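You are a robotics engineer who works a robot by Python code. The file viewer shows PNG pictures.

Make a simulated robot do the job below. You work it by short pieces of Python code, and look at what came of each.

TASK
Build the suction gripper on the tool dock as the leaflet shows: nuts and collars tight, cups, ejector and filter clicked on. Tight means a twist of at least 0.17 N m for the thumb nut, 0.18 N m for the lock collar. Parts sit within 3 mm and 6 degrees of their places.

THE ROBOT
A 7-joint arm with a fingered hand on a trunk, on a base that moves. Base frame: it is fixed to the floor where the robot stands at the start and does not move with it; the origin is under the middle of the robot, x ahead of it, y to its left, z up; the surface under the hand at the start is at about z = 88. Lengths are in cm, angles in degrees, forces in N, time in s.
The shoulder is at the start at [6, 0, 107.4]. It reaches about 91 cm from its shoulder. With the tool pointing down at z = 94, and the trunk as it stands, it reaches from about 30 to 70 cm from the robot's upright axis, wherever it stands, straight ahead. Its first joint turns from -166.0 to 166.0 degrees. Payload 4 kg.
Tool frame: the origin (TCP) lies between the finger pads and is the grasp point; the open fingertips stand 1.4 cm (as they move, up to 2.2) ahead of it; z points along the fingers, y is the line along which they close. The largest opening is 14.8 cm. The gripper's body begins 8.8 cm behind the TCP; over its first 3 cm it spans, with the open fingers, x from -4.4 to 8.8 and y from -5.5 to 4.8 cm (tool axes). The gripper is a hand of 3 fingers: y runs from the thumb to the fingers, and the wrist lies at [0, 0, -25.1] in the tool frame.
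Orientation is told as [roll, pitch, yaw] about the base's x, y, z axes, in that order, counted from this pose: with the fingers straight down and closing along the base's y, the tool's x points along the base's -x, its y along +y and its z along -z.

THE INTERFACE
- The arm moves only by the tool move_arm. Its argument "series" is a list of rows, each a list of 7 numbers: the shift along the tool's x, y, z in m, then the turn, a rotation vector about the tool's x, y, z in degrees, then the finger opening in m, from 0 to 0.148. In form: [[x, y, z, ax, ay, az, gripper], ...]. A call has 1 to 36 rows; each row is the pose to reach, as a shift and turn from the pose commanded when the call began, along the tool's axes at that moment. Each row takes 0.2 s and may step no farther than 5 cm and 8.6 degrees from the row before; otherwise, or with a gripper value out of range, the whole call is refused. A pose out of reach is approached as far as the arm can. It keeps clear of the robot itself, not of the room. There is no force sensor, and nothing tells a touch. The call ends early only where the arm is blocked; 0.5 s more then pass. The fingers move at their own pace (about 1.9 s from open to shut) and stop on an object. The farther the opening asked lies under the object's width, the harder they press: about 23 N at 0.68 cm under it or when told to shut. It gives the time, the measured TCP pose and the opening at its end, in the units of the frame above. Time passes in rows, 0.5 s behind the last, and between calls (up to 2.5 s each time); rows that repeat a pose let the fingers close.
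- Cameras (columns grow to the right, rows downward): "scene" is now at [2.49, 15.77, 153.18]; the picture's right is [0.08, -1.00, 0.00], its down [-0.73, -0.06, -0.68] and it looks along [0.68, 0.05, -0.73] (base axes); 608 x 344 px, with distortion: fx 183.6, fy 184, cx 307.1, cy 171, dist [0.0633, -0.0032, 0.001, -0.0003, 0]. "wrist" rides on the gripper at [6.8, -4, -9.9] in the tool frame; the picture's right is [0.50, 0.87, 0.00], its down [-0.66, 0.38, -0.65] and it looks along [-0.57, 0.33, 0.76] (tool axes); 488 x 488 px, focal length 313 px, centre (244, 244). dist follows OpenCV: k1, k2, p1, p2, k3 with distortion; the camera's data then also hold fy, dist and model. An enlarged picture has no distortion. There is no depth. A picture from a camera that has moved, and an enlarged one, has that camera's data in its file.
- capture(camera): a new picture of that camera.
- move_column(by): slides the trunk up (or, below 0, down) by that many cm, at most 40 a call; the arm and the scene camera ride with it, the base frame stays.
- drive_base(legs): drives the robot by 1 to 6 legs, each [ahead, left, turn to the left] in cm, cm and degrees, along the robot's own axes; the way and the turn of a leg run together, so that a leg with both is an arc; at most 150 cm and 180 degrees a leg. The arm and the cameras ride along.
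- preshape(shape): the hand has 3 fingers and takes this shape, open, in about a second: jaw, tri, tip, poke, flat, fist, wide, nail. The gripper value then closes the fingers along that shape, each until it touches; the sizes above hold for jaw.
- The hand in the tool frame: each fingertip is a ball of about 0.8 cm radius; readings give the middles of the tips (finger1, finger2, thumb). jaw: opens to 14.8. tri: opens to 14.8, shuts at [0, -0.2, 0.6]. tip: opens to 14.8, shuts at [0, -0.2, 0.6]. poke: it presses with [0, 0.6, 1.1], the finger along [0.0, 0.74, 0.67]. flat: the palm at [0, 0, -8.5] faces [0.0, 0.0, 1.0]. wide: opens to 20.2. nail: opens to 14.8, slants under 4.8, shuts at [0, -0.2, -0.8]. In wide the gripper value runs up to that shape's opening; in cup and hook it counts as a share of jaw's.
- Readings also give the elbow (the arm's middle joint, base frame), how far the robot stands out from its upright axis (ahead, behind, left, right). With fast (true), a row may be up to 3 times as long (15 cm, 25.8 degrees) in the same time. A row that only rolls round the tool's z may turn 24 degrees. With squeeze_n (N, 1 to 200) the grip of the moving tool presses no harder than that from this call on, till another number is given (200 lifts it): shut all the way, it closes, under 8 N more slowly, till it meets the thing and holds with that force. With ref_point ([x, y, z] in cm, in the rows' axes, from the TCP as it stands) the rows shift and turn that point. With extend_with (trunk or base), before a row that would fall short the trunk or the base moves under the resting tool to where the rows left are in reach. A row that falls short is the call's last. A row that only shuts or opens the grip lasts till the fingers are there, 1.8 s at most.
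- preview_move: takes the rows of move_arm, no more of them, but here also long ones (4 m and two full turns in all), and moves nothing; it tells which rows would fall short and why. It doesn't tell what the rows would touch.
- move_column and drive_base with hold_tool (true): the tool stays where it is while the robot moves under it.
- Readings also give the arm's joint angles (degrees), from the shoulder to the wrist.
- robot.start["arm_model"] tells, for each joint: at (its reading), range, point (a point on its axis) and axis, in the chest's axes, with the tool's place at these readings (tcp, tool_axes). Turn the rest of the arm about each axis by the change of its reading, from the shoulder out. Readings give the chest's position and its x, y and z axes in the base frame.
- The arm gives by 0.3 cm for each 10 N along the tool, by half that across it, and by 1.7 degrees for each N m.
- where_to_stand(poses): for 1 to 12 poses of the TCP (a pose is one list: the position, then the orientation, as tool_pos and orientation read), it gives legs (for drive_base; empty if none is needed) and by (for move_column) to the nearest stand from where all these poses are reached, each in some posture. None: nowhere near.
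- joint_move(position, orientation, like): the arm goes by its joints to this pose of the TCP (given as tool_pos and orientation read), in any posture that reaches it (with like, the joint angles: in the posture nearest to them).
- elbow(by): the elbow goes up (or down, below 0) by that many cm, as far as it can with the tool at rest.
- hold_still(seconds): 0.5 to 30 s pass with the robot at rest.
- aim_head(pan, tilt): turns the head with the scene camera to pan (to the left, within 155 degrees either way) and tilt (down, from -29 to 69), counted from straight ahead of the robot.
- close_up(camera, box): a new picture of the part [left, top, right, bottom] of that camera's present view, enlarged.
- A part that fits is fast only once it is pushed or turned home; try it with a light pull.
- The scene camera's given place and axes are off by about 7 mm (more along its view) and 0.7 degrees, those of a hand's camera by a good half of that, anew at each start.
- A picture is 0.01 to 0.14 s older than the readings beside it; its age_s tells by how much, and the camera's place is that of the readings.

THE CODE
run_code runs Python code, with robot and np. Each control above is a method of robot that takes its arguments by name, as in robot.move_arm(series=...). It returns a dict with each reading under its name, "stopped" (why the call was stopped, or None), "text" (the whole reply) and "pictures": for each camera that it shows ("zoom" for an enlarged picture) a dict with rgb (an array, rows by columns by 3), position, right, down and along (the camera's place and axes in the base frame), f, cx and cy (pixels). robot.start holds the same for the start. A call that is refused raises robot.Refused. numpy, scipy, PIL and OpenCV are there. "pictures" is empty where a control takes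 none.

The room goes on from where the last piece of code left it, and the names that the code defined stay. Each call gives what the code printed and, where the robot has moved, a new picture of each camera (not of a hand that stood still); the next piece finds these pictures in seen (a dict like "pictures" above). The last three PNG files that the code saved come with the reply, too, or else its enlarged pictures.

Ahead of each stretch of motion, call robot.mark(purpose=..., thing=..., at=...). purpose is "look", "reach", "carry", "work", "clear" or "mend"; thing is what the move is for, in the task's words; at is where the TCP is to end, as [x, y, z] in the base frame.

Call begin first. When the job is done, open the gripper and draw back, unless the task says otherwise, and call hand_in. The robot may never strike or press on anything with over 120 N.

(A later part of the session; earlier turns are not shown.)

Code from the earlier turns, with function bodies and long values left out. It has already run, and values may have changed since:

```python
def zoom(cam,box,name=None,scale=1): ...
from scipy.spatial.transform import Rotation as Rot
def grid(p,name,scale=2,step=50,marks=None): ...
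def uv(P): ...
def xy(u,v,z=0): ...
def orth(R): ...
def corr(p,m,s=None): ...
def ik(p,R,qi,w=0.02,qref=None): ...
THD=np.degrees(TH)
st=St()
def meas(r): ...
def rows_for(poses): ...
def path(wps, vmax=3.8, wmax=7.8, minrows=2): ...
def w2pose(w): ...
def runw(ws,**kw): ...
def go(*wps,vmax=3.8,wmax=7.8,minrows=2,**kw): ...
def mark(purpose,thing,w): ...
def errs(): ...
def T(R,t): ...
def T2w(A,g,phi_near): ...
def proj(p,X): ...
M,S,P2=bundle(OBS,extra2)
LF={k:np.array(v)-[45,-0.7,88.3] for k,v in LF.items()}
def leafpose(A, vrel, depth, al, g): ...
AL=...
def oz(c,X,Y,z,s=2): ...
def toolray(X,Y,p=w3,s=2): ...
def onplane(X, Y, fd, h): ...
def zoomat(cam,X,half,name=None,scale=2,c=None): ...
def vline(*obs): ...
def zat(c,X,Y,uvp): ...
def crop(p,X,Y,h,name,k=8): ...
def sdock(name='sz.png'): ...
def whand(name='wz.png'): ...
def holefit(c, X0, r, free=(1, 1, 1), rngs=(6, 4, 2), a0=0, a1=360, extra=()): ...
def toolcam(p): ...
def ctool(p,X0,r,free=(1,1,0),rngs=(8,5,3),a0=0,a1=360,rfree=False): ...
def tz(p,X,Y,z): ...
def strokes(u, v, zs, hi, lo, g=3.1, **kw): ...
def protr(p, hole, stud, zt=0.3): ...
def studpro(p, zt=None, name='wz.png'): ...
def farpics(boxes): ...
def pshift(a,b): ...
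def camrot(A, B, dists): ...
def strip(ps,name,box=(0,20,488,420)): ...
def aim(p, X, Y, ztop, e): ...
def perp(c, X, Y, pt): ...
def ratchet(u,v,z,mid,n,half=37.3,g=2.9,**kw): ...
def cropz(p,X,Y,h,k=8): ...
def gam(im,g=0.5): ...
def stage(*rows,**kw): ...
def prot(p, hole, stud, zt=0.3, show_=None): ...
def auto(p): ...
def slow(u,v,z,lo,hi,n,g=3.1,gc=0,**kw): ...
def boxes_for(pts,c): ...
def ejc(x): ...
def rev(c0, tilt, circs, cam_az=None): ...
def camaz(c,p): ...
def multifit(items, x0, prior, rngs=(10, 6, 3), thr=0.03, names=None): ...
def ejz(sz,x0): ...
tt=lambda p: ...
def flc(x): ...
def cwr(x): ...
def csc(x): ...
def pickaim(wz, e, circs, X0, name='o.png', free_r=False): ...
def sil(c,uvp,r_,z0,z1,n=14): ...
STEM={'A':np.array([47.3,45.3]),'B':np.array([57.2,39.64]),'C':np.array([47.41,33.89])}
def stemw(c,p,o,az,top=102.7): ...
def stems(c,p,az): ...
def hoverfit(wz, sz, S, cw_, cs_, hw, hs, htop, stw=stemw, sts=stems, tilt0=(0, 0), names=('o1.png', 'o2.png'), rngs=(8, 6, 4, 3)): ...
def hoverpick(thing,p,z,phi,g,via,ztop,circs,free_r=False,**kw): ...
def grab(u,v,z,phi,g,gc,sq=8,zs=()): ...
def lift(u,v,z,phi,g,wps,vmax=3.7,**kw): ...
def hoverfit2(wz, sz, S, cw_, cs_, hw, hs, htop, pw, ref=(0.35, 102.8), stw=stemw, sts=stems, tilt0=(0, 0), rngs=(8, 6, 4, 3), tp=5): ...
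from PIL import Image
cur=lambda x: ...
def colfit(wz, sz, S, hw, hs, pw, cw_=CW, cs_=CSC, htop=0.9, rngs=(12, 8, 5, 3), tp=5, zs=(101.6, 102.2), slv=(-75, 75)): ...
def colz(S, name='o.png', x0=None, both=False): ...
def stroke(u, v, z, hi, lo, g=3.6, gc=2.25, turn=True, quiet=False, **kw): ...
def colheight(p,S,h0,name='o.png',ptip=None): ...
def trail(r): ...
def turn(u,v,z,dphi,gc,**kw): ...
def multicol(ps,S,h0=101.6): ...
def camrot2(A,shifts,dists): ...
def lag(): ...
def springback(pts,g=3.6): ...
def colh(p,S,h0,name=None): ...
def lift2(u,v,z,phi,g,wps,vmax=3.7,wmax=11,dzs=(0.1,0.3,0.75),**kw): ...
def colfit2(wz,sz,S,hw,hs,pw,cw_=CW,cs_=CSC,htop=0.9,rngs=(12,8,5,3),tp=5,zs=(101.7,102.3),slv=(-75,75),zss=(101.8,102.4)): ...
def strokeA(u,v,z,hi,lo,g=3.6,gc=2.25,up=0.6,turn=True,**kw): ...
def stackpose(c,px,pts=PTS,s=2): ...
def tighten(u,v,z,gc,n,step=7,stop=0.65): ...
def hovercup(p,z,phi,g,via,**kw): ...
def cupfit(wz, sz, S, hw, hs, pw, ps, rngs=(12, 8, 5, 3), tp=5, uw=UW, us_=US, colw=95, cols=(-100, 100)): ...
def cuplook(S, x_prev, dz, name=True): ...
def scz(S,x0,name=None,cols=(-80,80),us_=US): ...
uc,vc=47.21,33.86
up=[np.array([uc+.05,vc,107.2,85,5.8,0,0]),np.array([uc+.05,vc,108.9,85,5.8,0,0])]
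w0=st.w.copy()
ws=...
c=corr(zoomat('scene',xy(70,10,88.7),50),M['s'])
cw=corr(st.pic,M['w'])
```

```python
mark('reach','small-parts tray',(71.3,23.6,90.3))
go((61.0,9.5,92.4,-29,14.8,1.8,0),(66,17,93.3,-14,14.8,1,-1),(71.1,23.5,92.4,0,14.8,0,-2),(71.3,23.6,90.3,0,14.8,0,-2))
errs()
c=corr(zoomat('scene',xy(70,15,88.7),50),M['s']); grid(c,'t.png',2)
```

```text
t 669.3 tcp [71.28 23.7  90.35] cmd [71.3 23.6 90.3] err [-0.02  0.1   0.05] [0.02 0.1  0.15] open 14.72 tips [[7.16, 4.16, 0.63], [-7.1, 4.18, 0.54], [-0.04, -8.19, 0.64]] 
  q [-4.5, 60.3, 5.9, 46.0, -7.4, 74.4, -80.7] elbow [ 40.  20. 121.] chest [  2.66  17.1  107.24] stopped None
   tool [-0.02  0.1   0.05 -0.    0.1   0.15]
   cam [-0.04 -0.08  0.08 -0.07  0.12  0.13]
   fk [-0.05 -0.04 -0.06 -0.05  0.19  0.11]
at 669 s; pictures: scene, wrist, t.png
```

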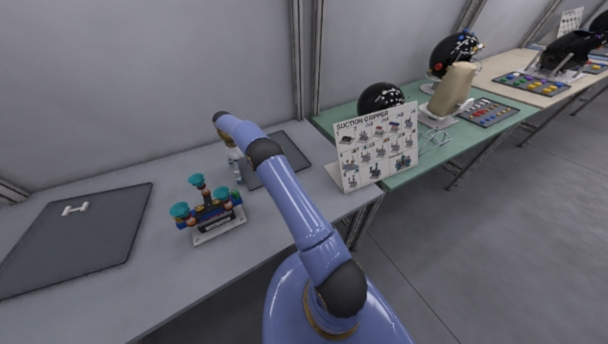

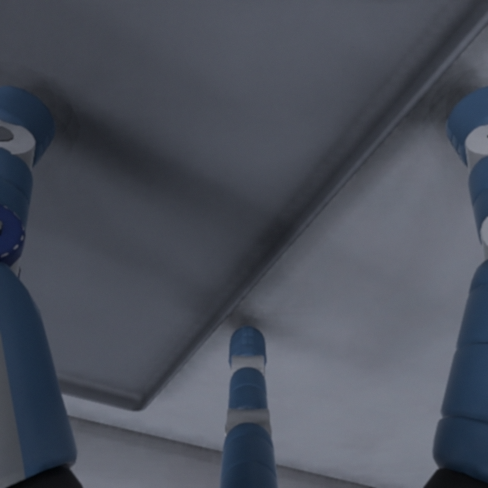

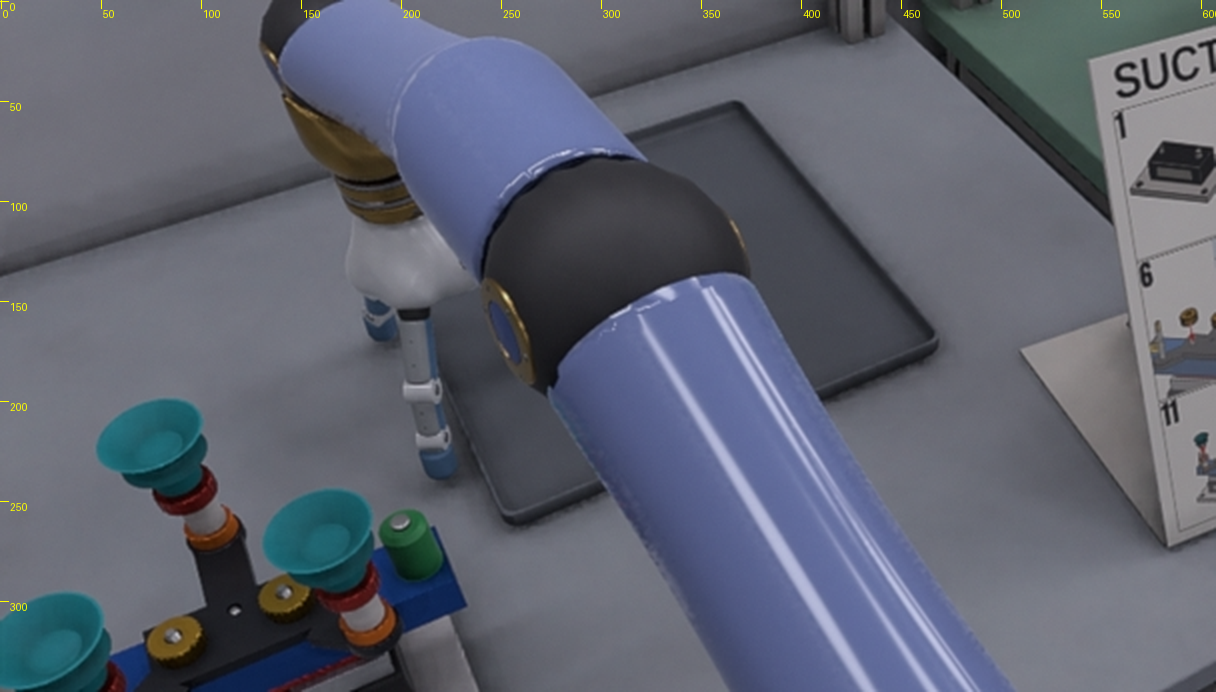

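```python
print(oz(c,938,338,89.4),oz(c,740,101,89.4),oz(c,1021,351,88.55))
mark('carry','small-parts tray',(71.3,7.8,90.2))
go((71.3,22,90.2,0,14.8,0,-2),(71.3,7.8,90.2,0,14.8,0,-2),vmax=2.0)
errs()
c=corr(zoomat('scene',xy(62,-8,95),50),M['s']); grid(c,'t.png',2)
```

```text
[58.34 -6.05 89.4 ] [91.77 -6.19 89.4 ] [ 54.99 -10.96  88.55]
t 671.5 tcp [71.19  7.94 90.2 ] cmd [71.3  7.8 90.2] err [-0.11  0.14  0.  ] [0.12 0.08 0.25] open 14.72 tips [[7.16, 4.16, 0.63], [-7.1, 4.18, 0.54], [-0.04, -8.19, 0.64]] 
  q [10.0, 60.2, 6.2, 46.5, -7.6, 73.5, -95.1] elbow [ 39.  12. 121.] chest [  2.66  17.11 107.24] stopped None
   tool [-0.11  0.14  0.    0.1   0.1   0.25]
   cam [-0.11 -0.    0.    0.16 -0.01  0.25]
   fk [-0.24  0.07 -0.12  0.08  0.17  0.28]
at 671 s; pictures: scene, wrist, t.png
```

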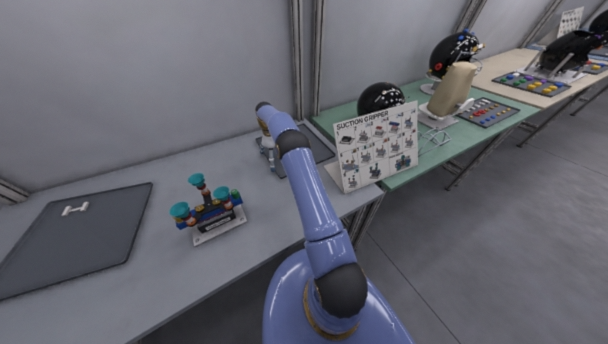

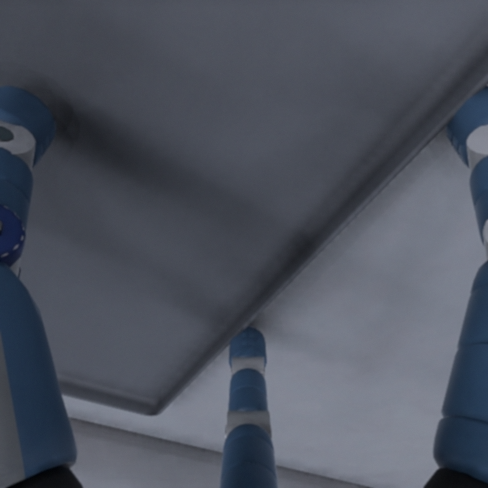

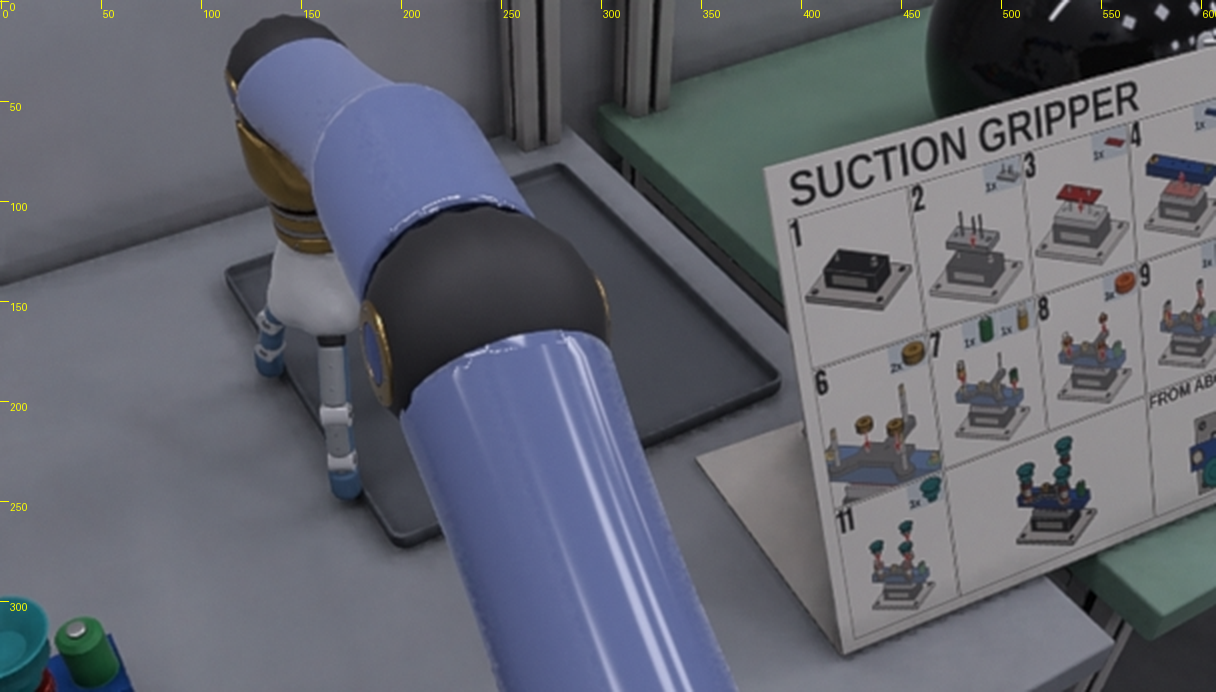

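```python
print('tray FL',oz(c,396,541,89.4),'BL',oz(c,225,271,89.4),'BR',oz(c,560,164,89.4),'FR',oz(c,781,378,89.4))
P={k:(AL@np.r_[v,1])[:3] for k,v in LF.items()}
for k,v in P.items(): print(k,uv(v).round(2),((np.ravel(proj(c,v))+.5)*2).round(0))
print('obs TL (764,166) BL (845,655) FTL (695,459)')
A0=np.eye(4); A0[:3,:3]=Rot.from_euler('z',THD,degrees=True).as_matrix(); A0[:3,3]=xy(44.8,-0.7,88.3)
wpre=leafpose(AL,25,4,50,6.5); wg=leafpose(AL,17.5,5.5,50,6.5); we=leafpose(A0,17.5,5.5,50,0); wout=leafpose(A0,22,0.5,50,6.5)
for w in (wpre,wg,we,wout): print(w.round(2))
q=np.array(st.r['joint angles']); C=np.array(st.r['chest axes']).T; c0=np.array(st.r['chest position'])
wp=[(71,8.2,93,0,14.8,0,-2),(63,5,103,-30,11,-8,-14),tuple(wpre+[2,3,0.5,0,0,0,0]),tuple(wpre),tuple(wg)]
ws=path(wp); print(len(ws))
for w in ws+[wg+(we-wg)*t for t in (.3,.6,1)]:
    p,R,g=w2pose(w); q,e=ik(C.T@(p-c0),C.T@R,q); print(w.round(1),q.round(0),round(e,2),'wrist',uv(p-25.1*R[:,2]).round(0))
print(robot.preview_move(series=[[float(x) for x in r] for r in rows_for([w2pose(w) for w in ws+[wg+(we-wg)*t for t in (.3,.6,1)]])])['text'])
```

```text
tray FL [57.82 11.04 89.4 ] BL [91.5  11.03 89.4 ] BR [ 91.67 -20.45  89.4 ] FR [ 58.25 -20.63  89.4 ]
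TL [ 51.18 -10.64 114.6 ] [763. 168.]
TR [ 47.63 -52.69 114.77] [1331.   11.]
BR [ 32.51 -51.52  88.65] [1342.  451.]
BL [36.06 -9.47 88.49] [845. 656.]
FTL [ 55.39 -11.1   88.46] [695. 455.]
FTR [ 51.84 -53.15  88.63] [1152.  298.]
obs TL (764,166) BL (845,655) FTL (695,459)
[ 50.03  -6.64 110.84 -83.96   6.5  -27.77 -39.58]
[ 48.66 -14.06 109.56 -83.96   6.5  -27.77 -39.58]
[ 48.77  16.8  109.64 -79.05   0.   -24.37 -41.57]
[ 51.23  21.3  113.99 -79.05   6.5  -24.37 -41.57]
18
[71.1  8.2 92.4  0.  14.8  0.  -2. ] [ 10.  59.   6.  45.  -8.  76. -95.] 0.0 wrist [ 71.   9. 118.]
[69.8  7.9 95.9 -3.  14.4 -0.7 -3.2] [  9.  55.   5.  47.  -8.  79. -92.] 0.0 wrist [ 70.   9. 121.]
[ 67.9   7.2  98.4 -10.   13.5  -2.5  -5.9] [  8.  51.   3.  50.  -8.  81. -85.] 0.0 wrist [ 69.  10. 123.]
[ 66.1   6.5 100.2 -17.   12.5  -4.4  -8.7] [  7.  48.   0.  53.  -9.  83. -78.] 0.0 wrist [ 68.  10. 125.]
[ 64.4   5.7 101.7 -23.9  11.7  -6.3 -11.5] [  5.  45.  -2.  56. -11.  84. -71.] 0.0 wrist [ 67.  11. 126.]
[ 62.8   4.9 103.2 -30.8  10.9  -8.3 -14.4] [  3.  43.  -5.  58. -12.  86. -65.] 0.0 wrist [ 66.  11. 127.]
[ 61.5   4.2 104.5 -37.6  10.3 -10.5 -17.4] [  2.  42.  -7.  58. -14.  88. -59.] 0.0 wrist [ 66.  12. 128.]
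[ 60.4   3.5 105.7 -44.4   9.7 -12.8 -20.5] [ -0.  41. -10.  58. -15.  91. -52.] 0.0 wrist [ 66.  12. 129.]
[ 59.4   2.9 106.8 -51.    9.1 -15.2 -23.6] [ -2.  41. -12.  58. -17.  93. -46.] 0.0 wrist [ 66.  13. 129.]
[ 58.5   2.3 107.8 -57.7   8.5 -17.7 -26.8] [ -4.  42. -15.  58. -19.  96. -40.] 0.0 wrist [ 66.  13. 129.]
[ 57.6   1.6 108.7 -64.3   8.  -20.1 -30. ] [ -6.  42. -17.  58. -21.  97. -35.] 0.0 wrist [ 66.  14. 129.]
[ 56.6   0.8 109.6 -70.9   7.5 -22.7 -33.2] [ -7.  42. -20.  59. -23.  99. -29.] 0.0 wrist [ 66.  14. 129.]
[ 55.3  -0.4 110.5 -77.5   7.  -25.2 -36.4] [ -9.  41. -22.  61. -26.  99. -23.] 0.0 wrist [ 65.  14. 128.]
[ 53.1  -2.6 111.3 -83.4   6.5 -27.5 -39.3] [-10.  38. -25.  67. -29.  97. -18.] 0.0 wrist [ 64.  13. 128.]
[ 50.6  -5.4 111.1 -84.    6.5 -27.8 -39.6] [ -9.  35. -26.  74. -30.  92. -18.] 0.0 wrist [ 61.  10. 128.]
[ 49.4  -8.9 110.5 -84.    6.5 -27.8 -39.6] [ -6.  34. -27.  77. -31.  88. -20.] 0.0 wrist [ 60.   6. 127.]
[ 48.7 -12.6 109.8 -84.    6.5 -27.8 -39.6] [ -2.  35. -28.  77. -32.  84. -22.] 0.0 wrist [ 59.   3. 126.]
[ 48.7 -14.1 109.6 -84.    6.5 -27.8 -39.6] [ -0.  36. -28.  76. -32.  83. -23.] 0.0 wrist [ 59.   1. 126.]
[ 48.7  -4.8 109.6 -82.5   4.6 -26.8 -40.2] [-11.  31. -26.  83. -32.  88. -15.] 0.0 wrist [ 59.  11. 126.]
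[ 48.7   4.5 109.6 -81.    2.6 -25.7 -40.8] [-20.  29. -23.  85. -30.  94.  -7.] 0.0 wrist [ 59.  20. 126.]
[ 48.8  16.8 109.6 -79.1   0.  -24.4 -41.6] [-30.  32. -19.  79. -25. 103.   2.] 0.0 wrist [ 58.  33. 126.]
every row is in reach
fingertips at the last pose, as now bent (base frame): [[52.9, 12.9, 103.1], [55.5, 1.4, 111.0], [43.7, 9.0, 113.1]]
at 671 s; pictures: scene, wrist
```

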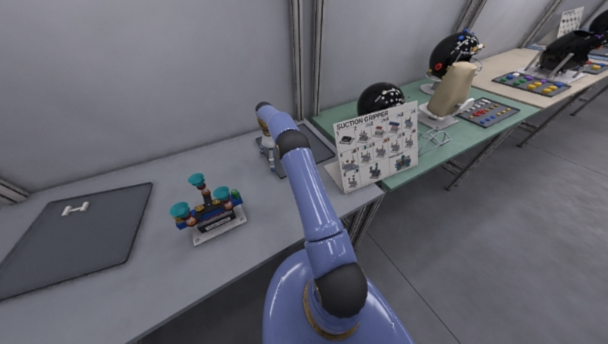

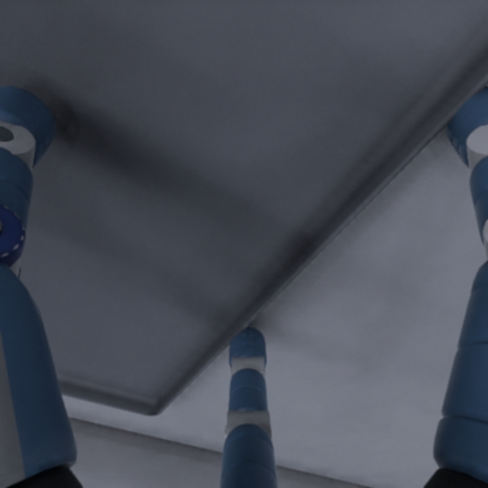

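```python
mark('reach','leaflet',wg)
runw(ws,squeeze_n=18)
errs()
c=corr(zoomat('scene',xy(49,-12,108),30),M['s']); grid(c,'t.png',2)
```

```text
t 675.6 tcp [ 48.62 -14.02 109.54] cmd [ 48.66 -14.06 109.56] err [-0.04  0.04 -0.02] [0.04 0.2  0.08] open 6.59 tips [[3.47, 1.95, 0.45], [-3.54, 2.03, 0.48], [-0.02, -4.03, 0.71]] 
  q [-1.5, 36.0, -29.9, 76.2, -30.6, 82.8, -24.2] elbow [ 31.  16. 133.] chest [  2.66  17.1  107.23] stopped None
   tool [-0.04  0.04 -0.02  0.01  0.2   0.08]
   cam [-0.01  0.11  0.03 -0.02  0.17  0.19]
   fk [ 0.01  0.05 -0.05  0.1   0.16  0.07]
at 676 s; pictures: scene, wrist, t.png
```

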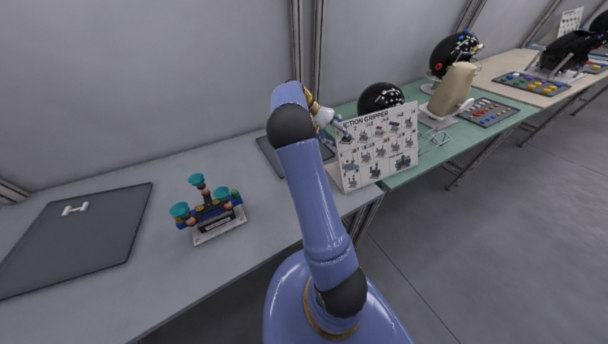

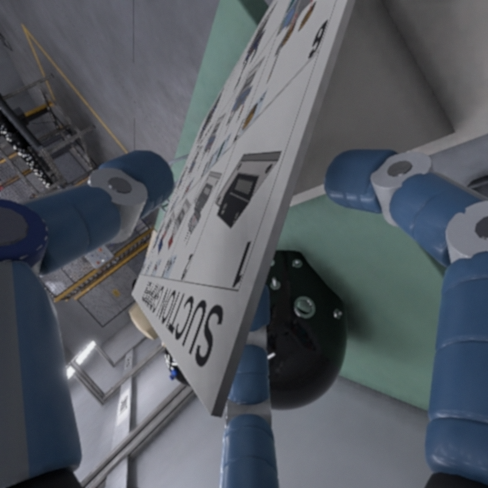

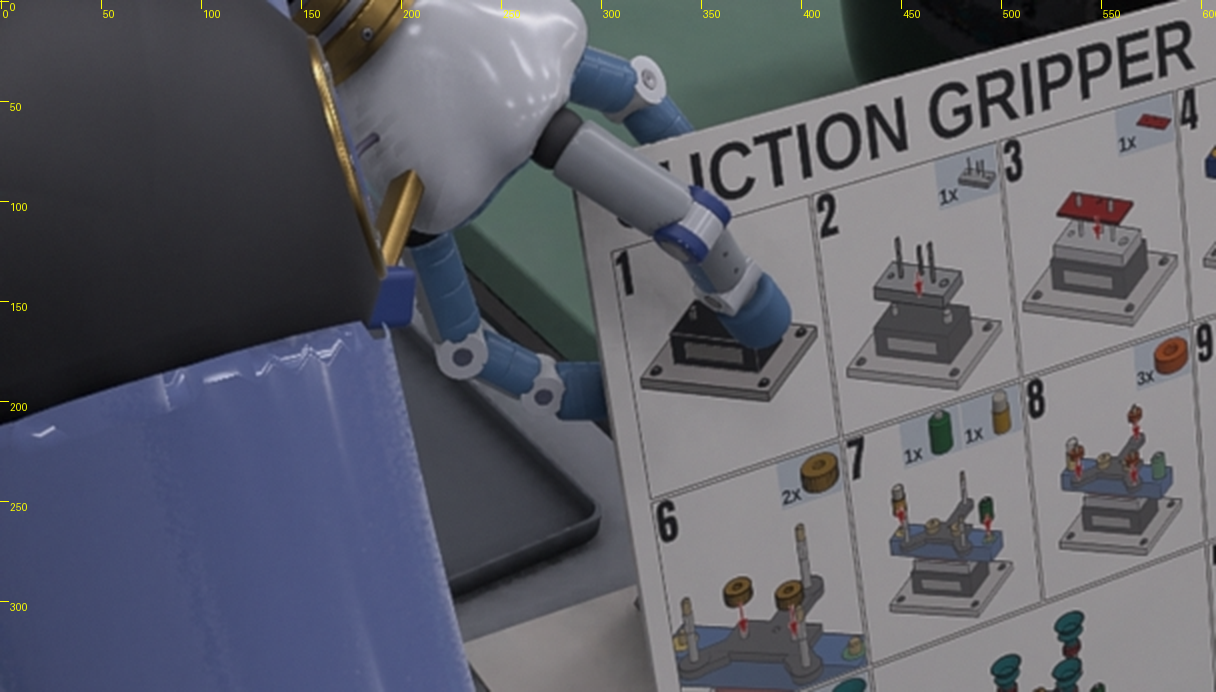

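```python
mark('reach','leaflet',wg)
w=wg.copy(); w[4]=0
runw([w],squeeze_n=18)
errs()
c=corr(zoomat('scene',xy(43,-28,100),45),M['s']); grid(c,'t.png',2,marks=[np.ravel(proj(c,v)) for v in P.values()])
```

```text
t 678.8 tcp [ 48.62 -14.01 109.5 ] cmd [ 48.66 -14.06 109.56] err [-0.04  0.05 -0.06] [0.04 0.2  0.08] open 0.54 tips [[0.6, 0.14, 0.54], [-0.49, 0.19, 0.5], [0.0, -1.05, 0.41]] 
  q [-1.5, 36.0, -29.9, 76.3, -30.7, 82.7, -24.1] elbow [ 31.  16. 133.] chest [  2.66  17.09 107.22] stopped None
   tool [-0.04  0.05 -0.06  0.01  0.2   0.08]
   cam [-0.01  0.11 -0.01 -0.03  0.14  0.23]
   fk [-0.01 -0.   -0.09  0.    0.17  0.07]
at 679 s; pictures: scene, wrist, t.png
```

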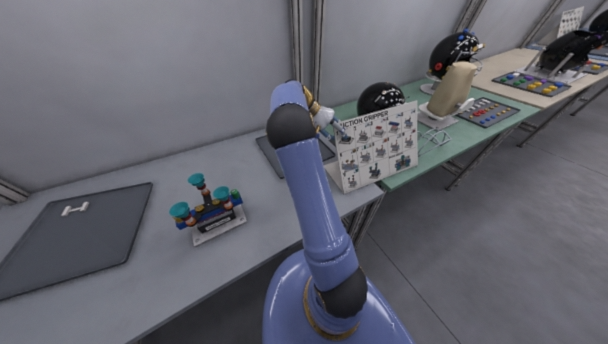

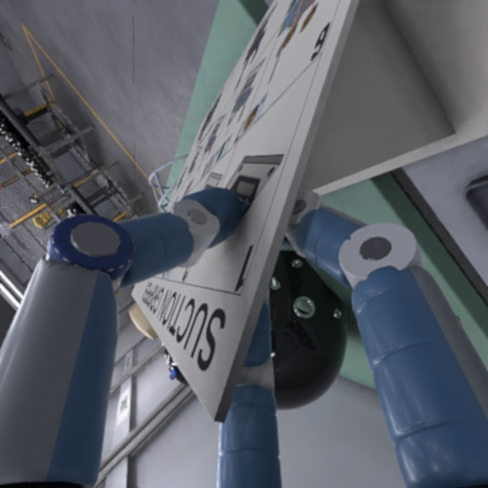

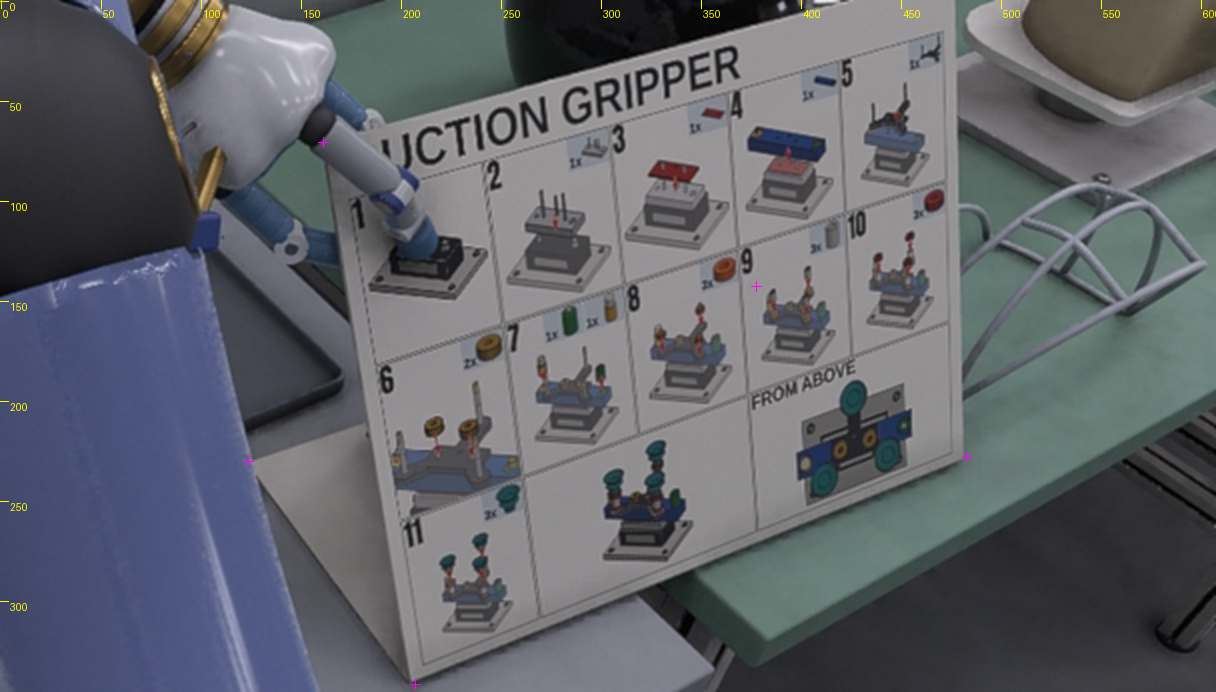

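```python
mark('carry','leaflet',we)
w1=w+(we-w)*0.35; w1[[3,5,6]]=w[[3,5,6]]+(we-w)[[3,5,6]]*0.15; w1[2]=109.66
go(tuple(w1),tuple(we),vmax=2.0)
errs()
P0={k:(A0@np.r_[v,1])[:3] for k,v in LF.items()}
c=corr(zoomat('scene',xy(45,5,100),60),M['s']); grid(c,'t.png',2,marks=[np.ravel(proj(c,v)) for v in P0.values()])
```

```text
t 682.6 tcp [ 48.72  16.92 109.45] cmd [ 48.77  16.8  109.64] err [-0.05  0.12 -0.19] [ 0.02  0.05 -0.04] open 0.55 tips [[0.6, 0.14, 0.54], [-0.49, 0.19, 0.5], [-0.01, -1.08, 0.57]] 
  q [-31.2, 32.4, -20.2, 79.4, -24.4, 103.1, 1.2] elbow [ 27.  27. 134.] chest [  2.67  17.1  107.23] stopped None
   tool [-0.05  0.12 -0.19  0.01  0.06 -0.04]
   cam [ 0.01  0.12 -0.05  0.02 -0.05  0.07]
   fk [ 0.1   0.08 -0.13 -0.02 -0.03  0.11]
at 683 s; pictures: scene, wrist, t.png
```

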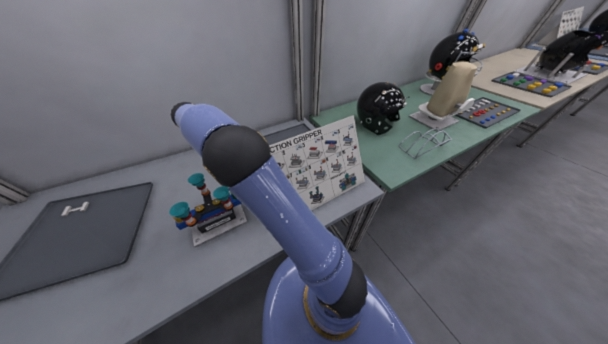

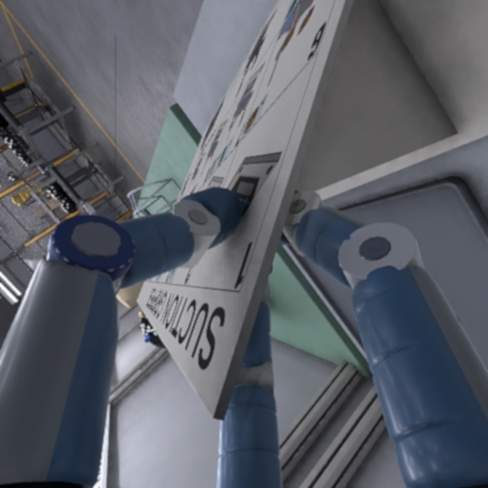

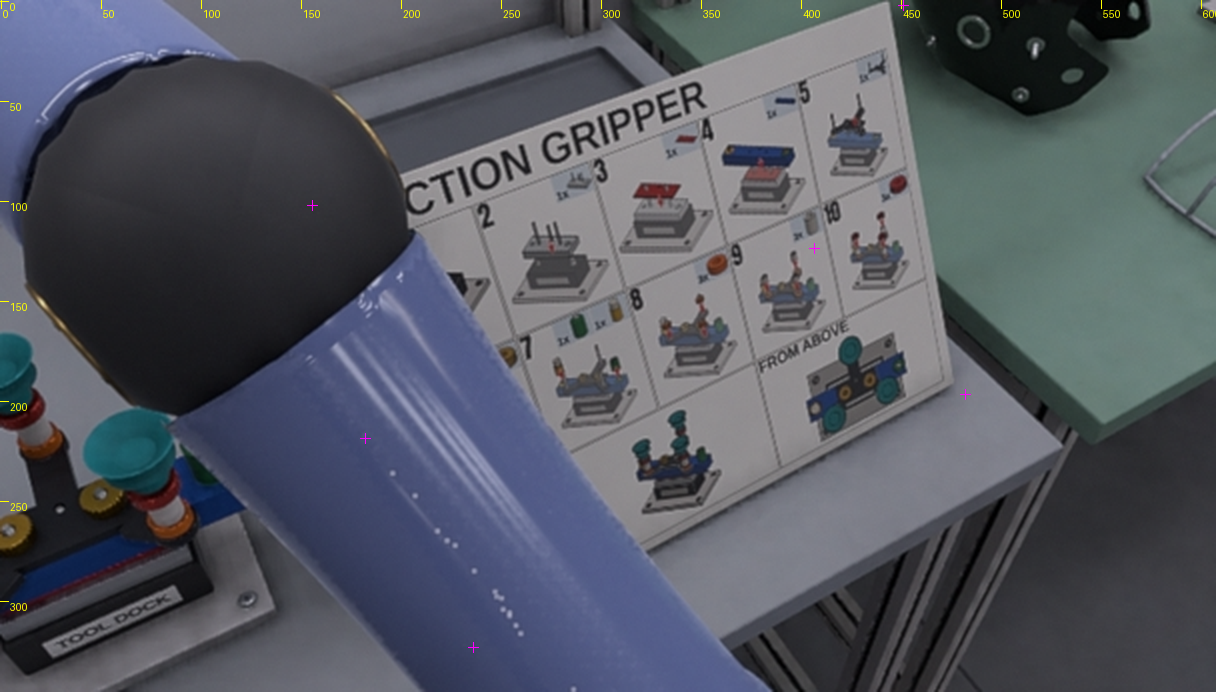

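```python
print('BR',oz(c,952,384,88.6),'bottom',oz(c,652,548,88.6),'TR',oz(c,889,2,114.7),'top',oz(c,404,173,114.7))
print({k:uv(v).round(1) for k,v in P0.items()})
cw=corr(st.pic,M['w']); grid(cw,'w.png',2,marks=[np.ravel(proj(cw,v)) for v in P0.values()])
```

```text
BR [ 37.14 -21.6   88.6 ] bottom [36.31  6.62 88.6 ] TR [ 51.88 -21.24 114.7 ] top [ 51.13  14.94 114.7 ]
{'TL': array([ 51. ,  20.4, 114.7]), 'TR': array([ 51. , -21.8, 114.7]), 'BR': array([ 35.8, -21.8,  88.6]), 'BL': array([35.8, 20.4, 88.6]), 'FTL': array([55.2, 20.4, 88.6]), 'FTR': array([ 55.2, -21.8,  88.6])}
at 683 s; pictures: w.png
```

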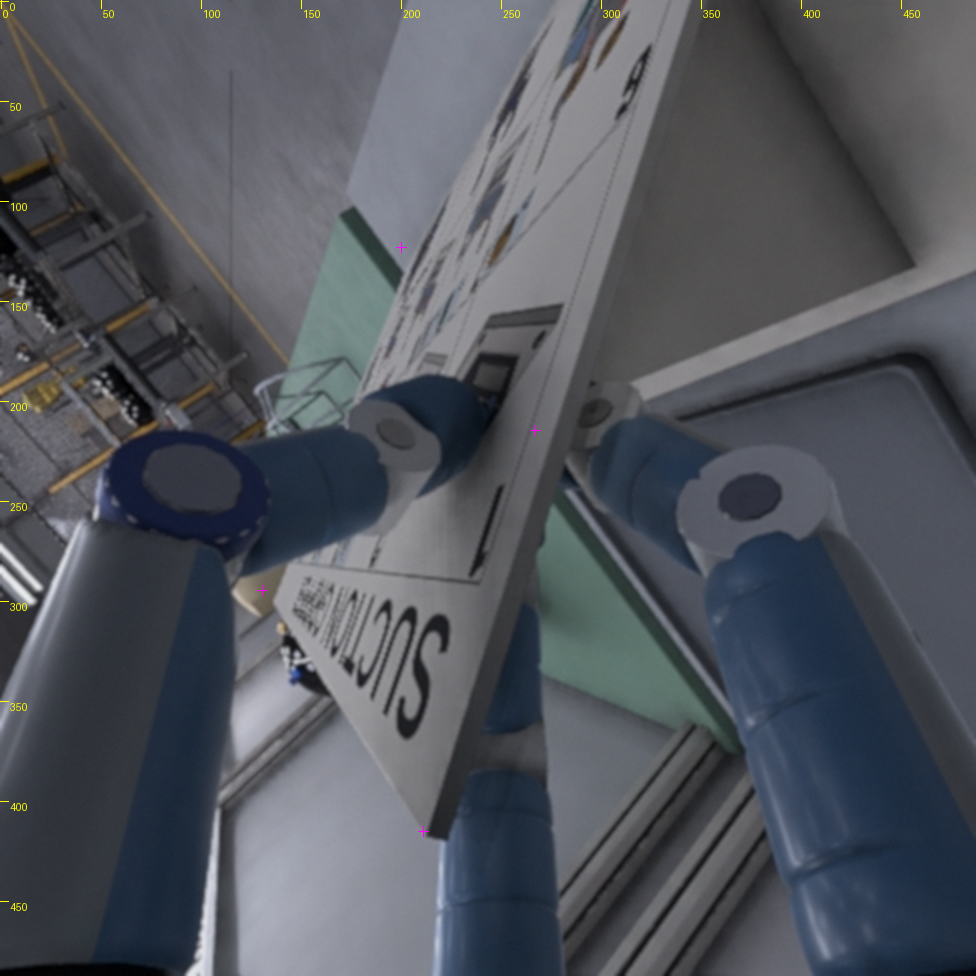

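```python
wo=we.copy(); wo[4]=6.5
zt=uv(w2pose(wo)[1][:,2]); w1=wo.copy(); w1[:3]-=8.5*zt
wm=np.array([51.0,22.8,119.5,-79,6.5,-21,-36]); wf=np.array([42,16,125,-79,6.5,-10,-18])
mark('clear','leaflet',wf)
runw([wo])
print(st.r['opening'])
go(tuple(w1),tuple(wm),tuple(wf))
sdock('sz.png')
c=corr(zoomat('scene',xy(50,15,95),75),M['s']); grid(c,'t.png',2,marks=[np.ravel(proj(c,v)) for v in P0.values()])
```

```text
t 684.1 tcp [ 48.72  16.87 109.49] cmd [ 48.77  16.8  109.64] err [-0.05  0.07 -0.15] [ 0.02  0.05 -0.04] open 6.56 tips [[3.51, 2.06, 0.57], [-3.52, 1.98, 0.68], [0.02, -4.11, 0.62]] 
  q [-31.1, 32.4, -20.2, 79.3, -24.3, 103.2, 1.2] elbow [ 27.  27. 134.] chest [  2.66  17.1  107.23] stopped None
6.56
!!! time: 685.8
tool_pos: [54.91, 13.08, 115.26]
orientation: [-35.8, -34.0, -77.6]
opening: 6.42
shape: jaw
fingertips: [[3.51, 2.06, 0.57], [-3.52, 1.98, 0.68], [0.09, -3.98, 0.58]]
joint angles: [-47.6, 49.0, -58.7, 55.5, -3.4, 115.5, -19.9]
elbow: [34.63, 29.38, 127.84]
out of reach, approached as far as the arm can: row 3 (row 3: joint 6 at its end (1 is at the shoulder); short by 1.0 cm and 1.0 degrees)
joints allow a turn about the tool's z of: [200.0, -150.0]
trunk travel left (down, up): [-50.8, 8.2]
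robot x, y, heading: [5.41, 16.28, -10.0]
stands out: [63.2, 33.2, 30.6, 27.5]
chest position: [5.6, 16.37, 107.18]
chest axes: [[0.9845, -0.1755, -0.0001], [0.1755, 0.9845, -0.0001], [0.0001, 0.0, 1.0]]
head pan, tilt: [-30.0, 46.9]
t 685.8 tcp [ 51.78  22.46 115.26] cmd [ 42.  16. 125.] err [ 9.78  6.46 -9.74] [-20.65  17.64   0.04] open 6.42 tips [[3.51, 2.06, 0.57], [-3.52, 1.98, 0.68], [0.09, -3.98, 0.58]] 
  q [-47.6, 49.0, -58.7, 55.5, -3.4, 115.5, -19.9] elbow [ 29.  35. 128.] chest [  2.66  17.1  107.18] stopped None
at 686 s; pictures: scene, wrist, sz.png, t.png
```

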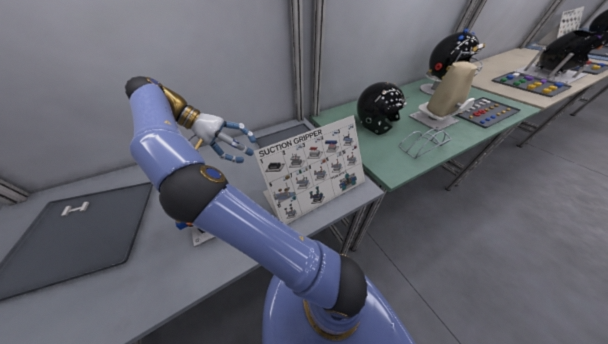

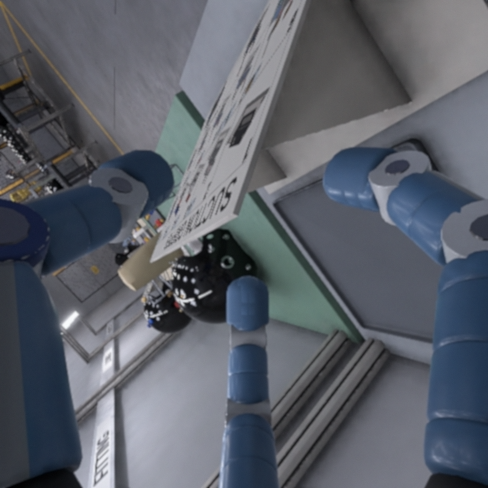

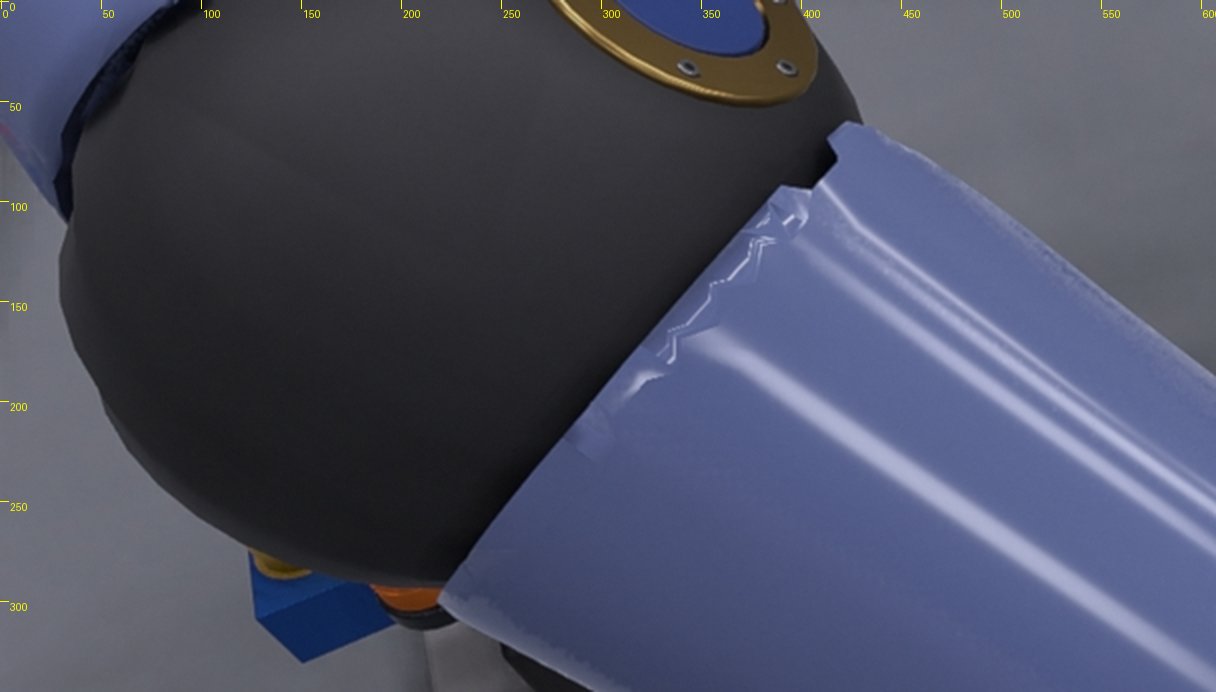

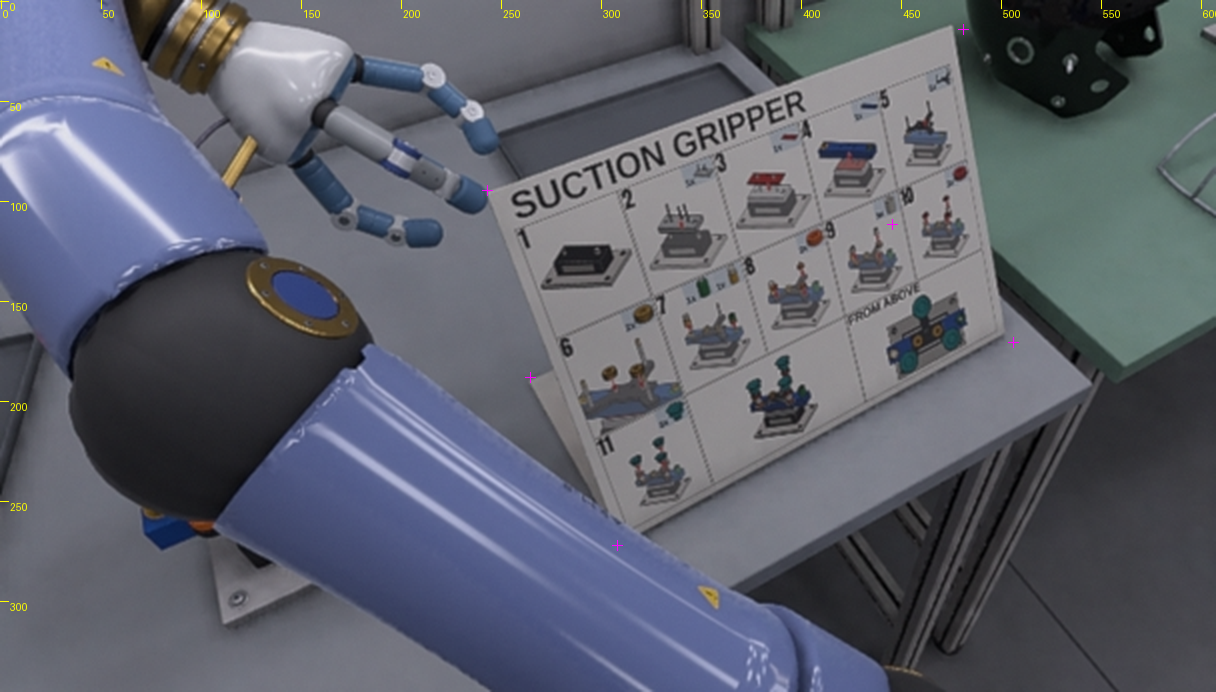

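```python
r0=robot.preview_move(series=[[0,0,0,0,0,0,0.065]]); print(r0['text'])
pm,Rm=meas(st.r); print([ (pm+Rm@np.array(t)).round(1) for t in st.r['fingertips']])
st.p,st.R=pm,orth(Rm); st.w=T2w(T(st.R,st.p),6.5,-80); print(st.w.round(2))
wp=[(49.8,22.6,118.8,-79,6.5,-13,-29),(43,21,120,-79,6.5,0,-14),(34,13,117,-79,6.5,6,0)]
ws=path(wp); q=np.array(st.r['joint angles']); C=np.array(st.r['chest axes']).T; c0=np.array(st.r['chest position'])
brd=np.array([[36+15.2*s,v,88.6+26.1*s] for s in np.linspace(0,1,60) for v in np.linspace(-21.6,20.5,85)])
cups=np.array([[47.35,45.3,106.2],[57.3,39.65,106.2],[47.41,33.9,106.2]])
loc=[(3.5,2,.6),(-3.5,2,.6),(0,-4.05,.6),(5.6,3.2,-4),(-5.6,3.2,-4),(0,-6.5,-4),(6.8,-4,-9.9),(8.8,-4,-9.9)]
for w in ws:
    p,R,g=w2pose(w); q,e=ik(C.T@(p-c0),C.T@R,q); X=np.array([uv(p+R@np.array(l)) for l in loc])
    print(w.round(1),q.round(0),round(e,2),'board',np.linalg.norm(X[:,None]-brd[None],axis=2).min().round(1),'cups',np.linalg.norm(X[:,None]-cups[None],axis=2).min().round(1))
print(robot.preview_move(series=[[float(x) for x in r] for r in rows_for([w2pose(w) for w in ws])])['text'])
```

```text
every row is in reach
fingertips at the last pose, as now bent (base frame): [[55.7, 15.0, 111.9], [56.9, 9.3, 115.8], [51.1, 13.0, 116.8]]
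[array([ 55.8,  15.3, 111.9]), array([ 56.9,   9.6, 115.8]), array([ 51.2,  13.4, 116.7])]
[ 51.78  22.46 115.26 -78.83   6.5  -23.7  -41.45]
[ 51.5  22.5 116.5 -78.9   6.5 -20.7 -37.9] [-48.  46. -59.  57.  -2. 114. -19.] 0.0 board 3.8 cups 11.9
[ 50.5  22.6 118.3 -79.    6.5 -15.6 -32. ] [-52.  39. -60.  61.  -0. 111. -17.] 0.0 board 4.4 cups 13.1
[ 49.   22.5 119.1 -79.    6.5 -10.5 -26.2] [-57.  31. -62.  69.   0. 105. -14.] 0.0 board 4.8 cups 13.6
[ 46.5  22.  119.7 -79.    6.5  -5.1 -20.5] [-67.  19. -65.  79.  -3.  98.  -9.] 0.0 board 5.7 cups 14.3
[ 43.3  21.1 120.  -79.    6.5  -0.3 -14.5] [-75.   1. -59.  90. -13.  94.   5.] 0.0 board 7.6 cups 15.6
[ 40.   19.3 119.6 -79.    6.5   2.9  -8.7] [-72. -15. -47. 100. -20.  92.  14.] 0.0 board 9.9 cups 17.6
[ 37.3  16.8 118.7 -79.    6.5   5.   -4.4] [-67. -26. -42. 107. -23.  90.  16.] 0.0 board 11.7 cups 19.8
[ 34.9  14.1 117.5 -79.    6.5   5.9  -1.1] [-64. -34. -40. 113. -25.  90.  16.] 0.0 board 13.1 cups 22.3
[ 34.   13.  117.  -79.    6.5   6.   -0. ] [-62. -37. -40. 115. -26.  90.  16.] 0.0 board 13.5 cups 23.3
every row is in reach
fingertips at the last pose, as now bent (base frame): [[37.7, 10.1, 116.5], [37.8, 3.1, 116.6], [31.8, 6.5, 115.9]]
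at 686 s; pictures: scene, wrist
```

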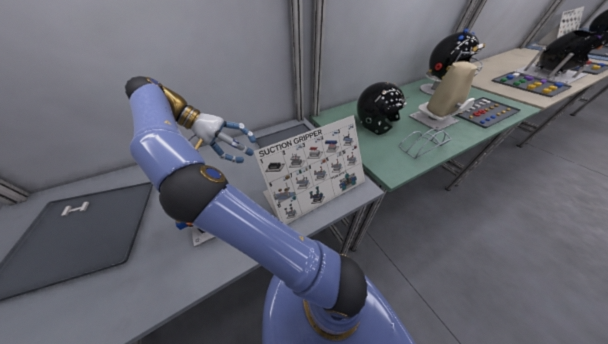

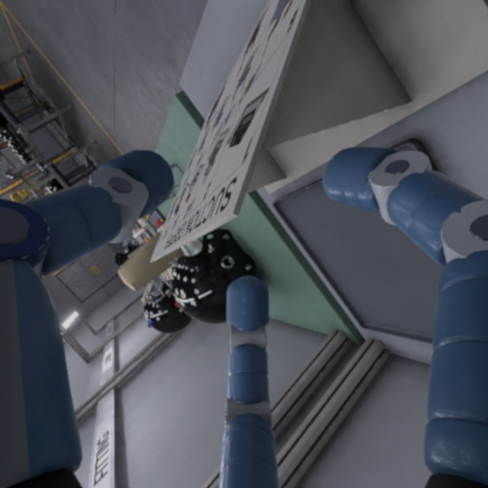

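```python
wp=[(49.8,22.6,118.8,-79,6.5,-13,-29),(44,20.5,119.6,-79,6.5,-2,-14),(38,13,117,-79,6.5,2,0)]
mark('clear','leaflet',wp[-1])
go(*wp)
sdock('sz.png')
c=corr(zoomat('scene',xy(52,39.6,99),30),M['s']); grid(c,'t.png',2)
```

```text
t 688.1 tcp [ 37.91  12.62 116.79] cmd [ 38.  13. 117.] err [-0.09 -0.38 -0.21] [-0.12 -0.14  0.16] open 6.43 tips [[3.51, 2.06, 0.57], [-3.52, 1.98, 0.68], [0.09, -3.98, 0.58]] 
  q [-72.8, -31.1, -53.0, 107.4, -25.3, 90.4, 11.8] elbow [  7.   1. 137.] chest [  2.65  17.1  107.22] stopped None
at 688 s; pictures: scene, wrist, sz.png, t.png
```

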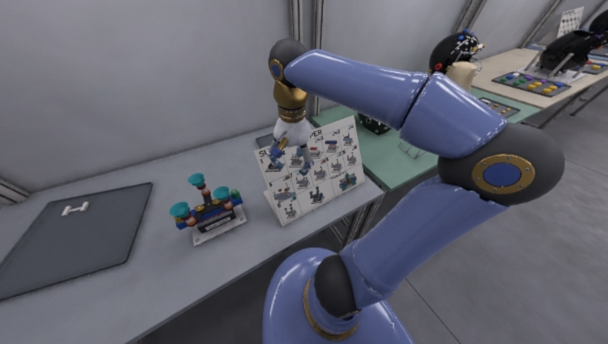

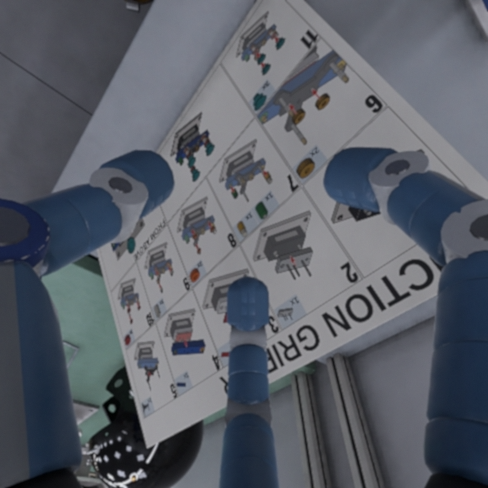

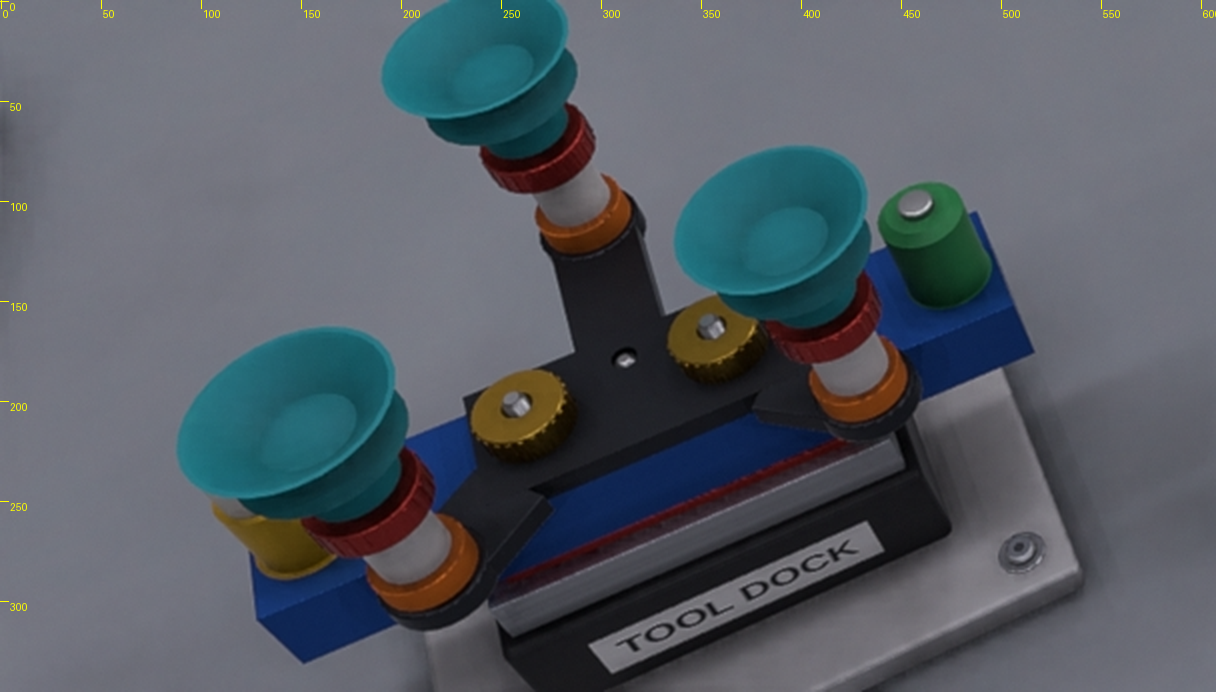

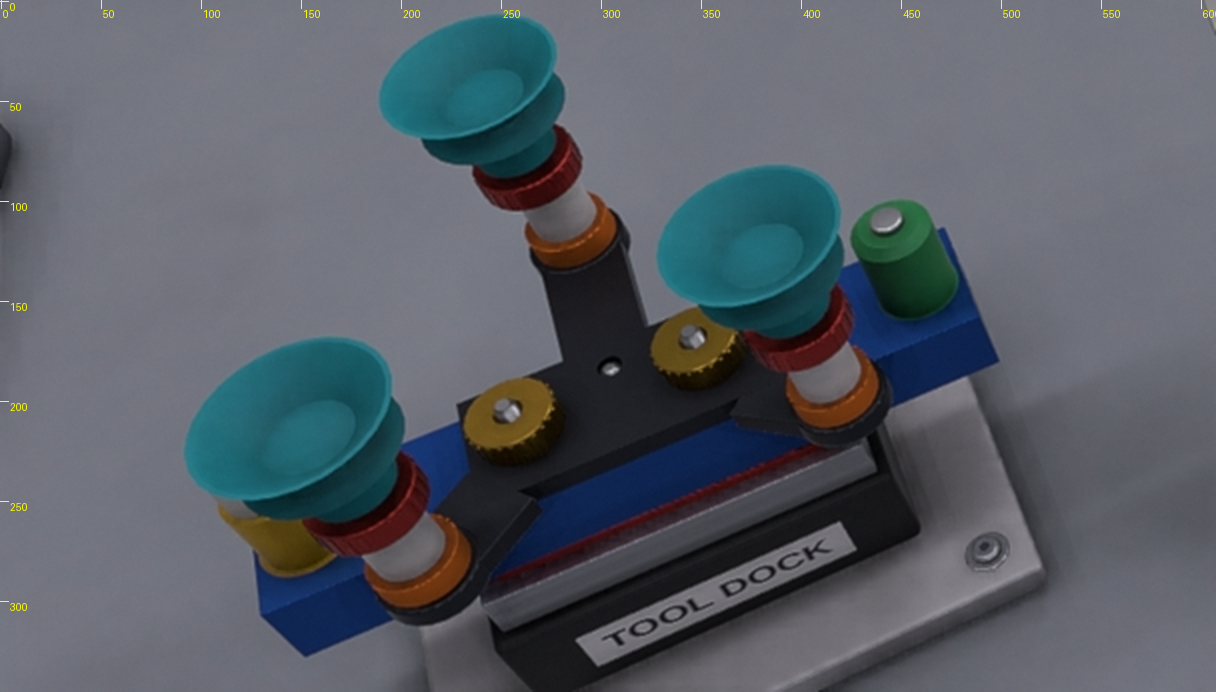

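```python
for k in 'ABC':
    S=STEM[k]; x,sz=scz(S,[S[0],S[1],102.85,0,0],None)
c=corr(zoomat('scene',xy(41,-8,96),22),M['s']); grid(c,'leaf.png',2,step=0)
c=zoom('scene',[0,150,230,300]); grid(c,'left.png',2,step=0)
Image.fromarray(robot.start['pictures']['scene']['rgb']).resize((1216,688),Image.LANCZOS).save('start.png')
```

```text
fit n 120 inliers 84
   stem [47.35 45.27] cup foot 102.80 lean [0.4 0.1]
  fit n 119 inliers 85
   stem [57.34 39.59] cup foot 102.86 lean [-0.4 -0.1]
  fit n 119 inliers 81
   stem [47.41 33.83] cup foot 102.86 lean [-0.5 -0.1]
at 688 s; pictures: leaf.png, left.png, start.png
```

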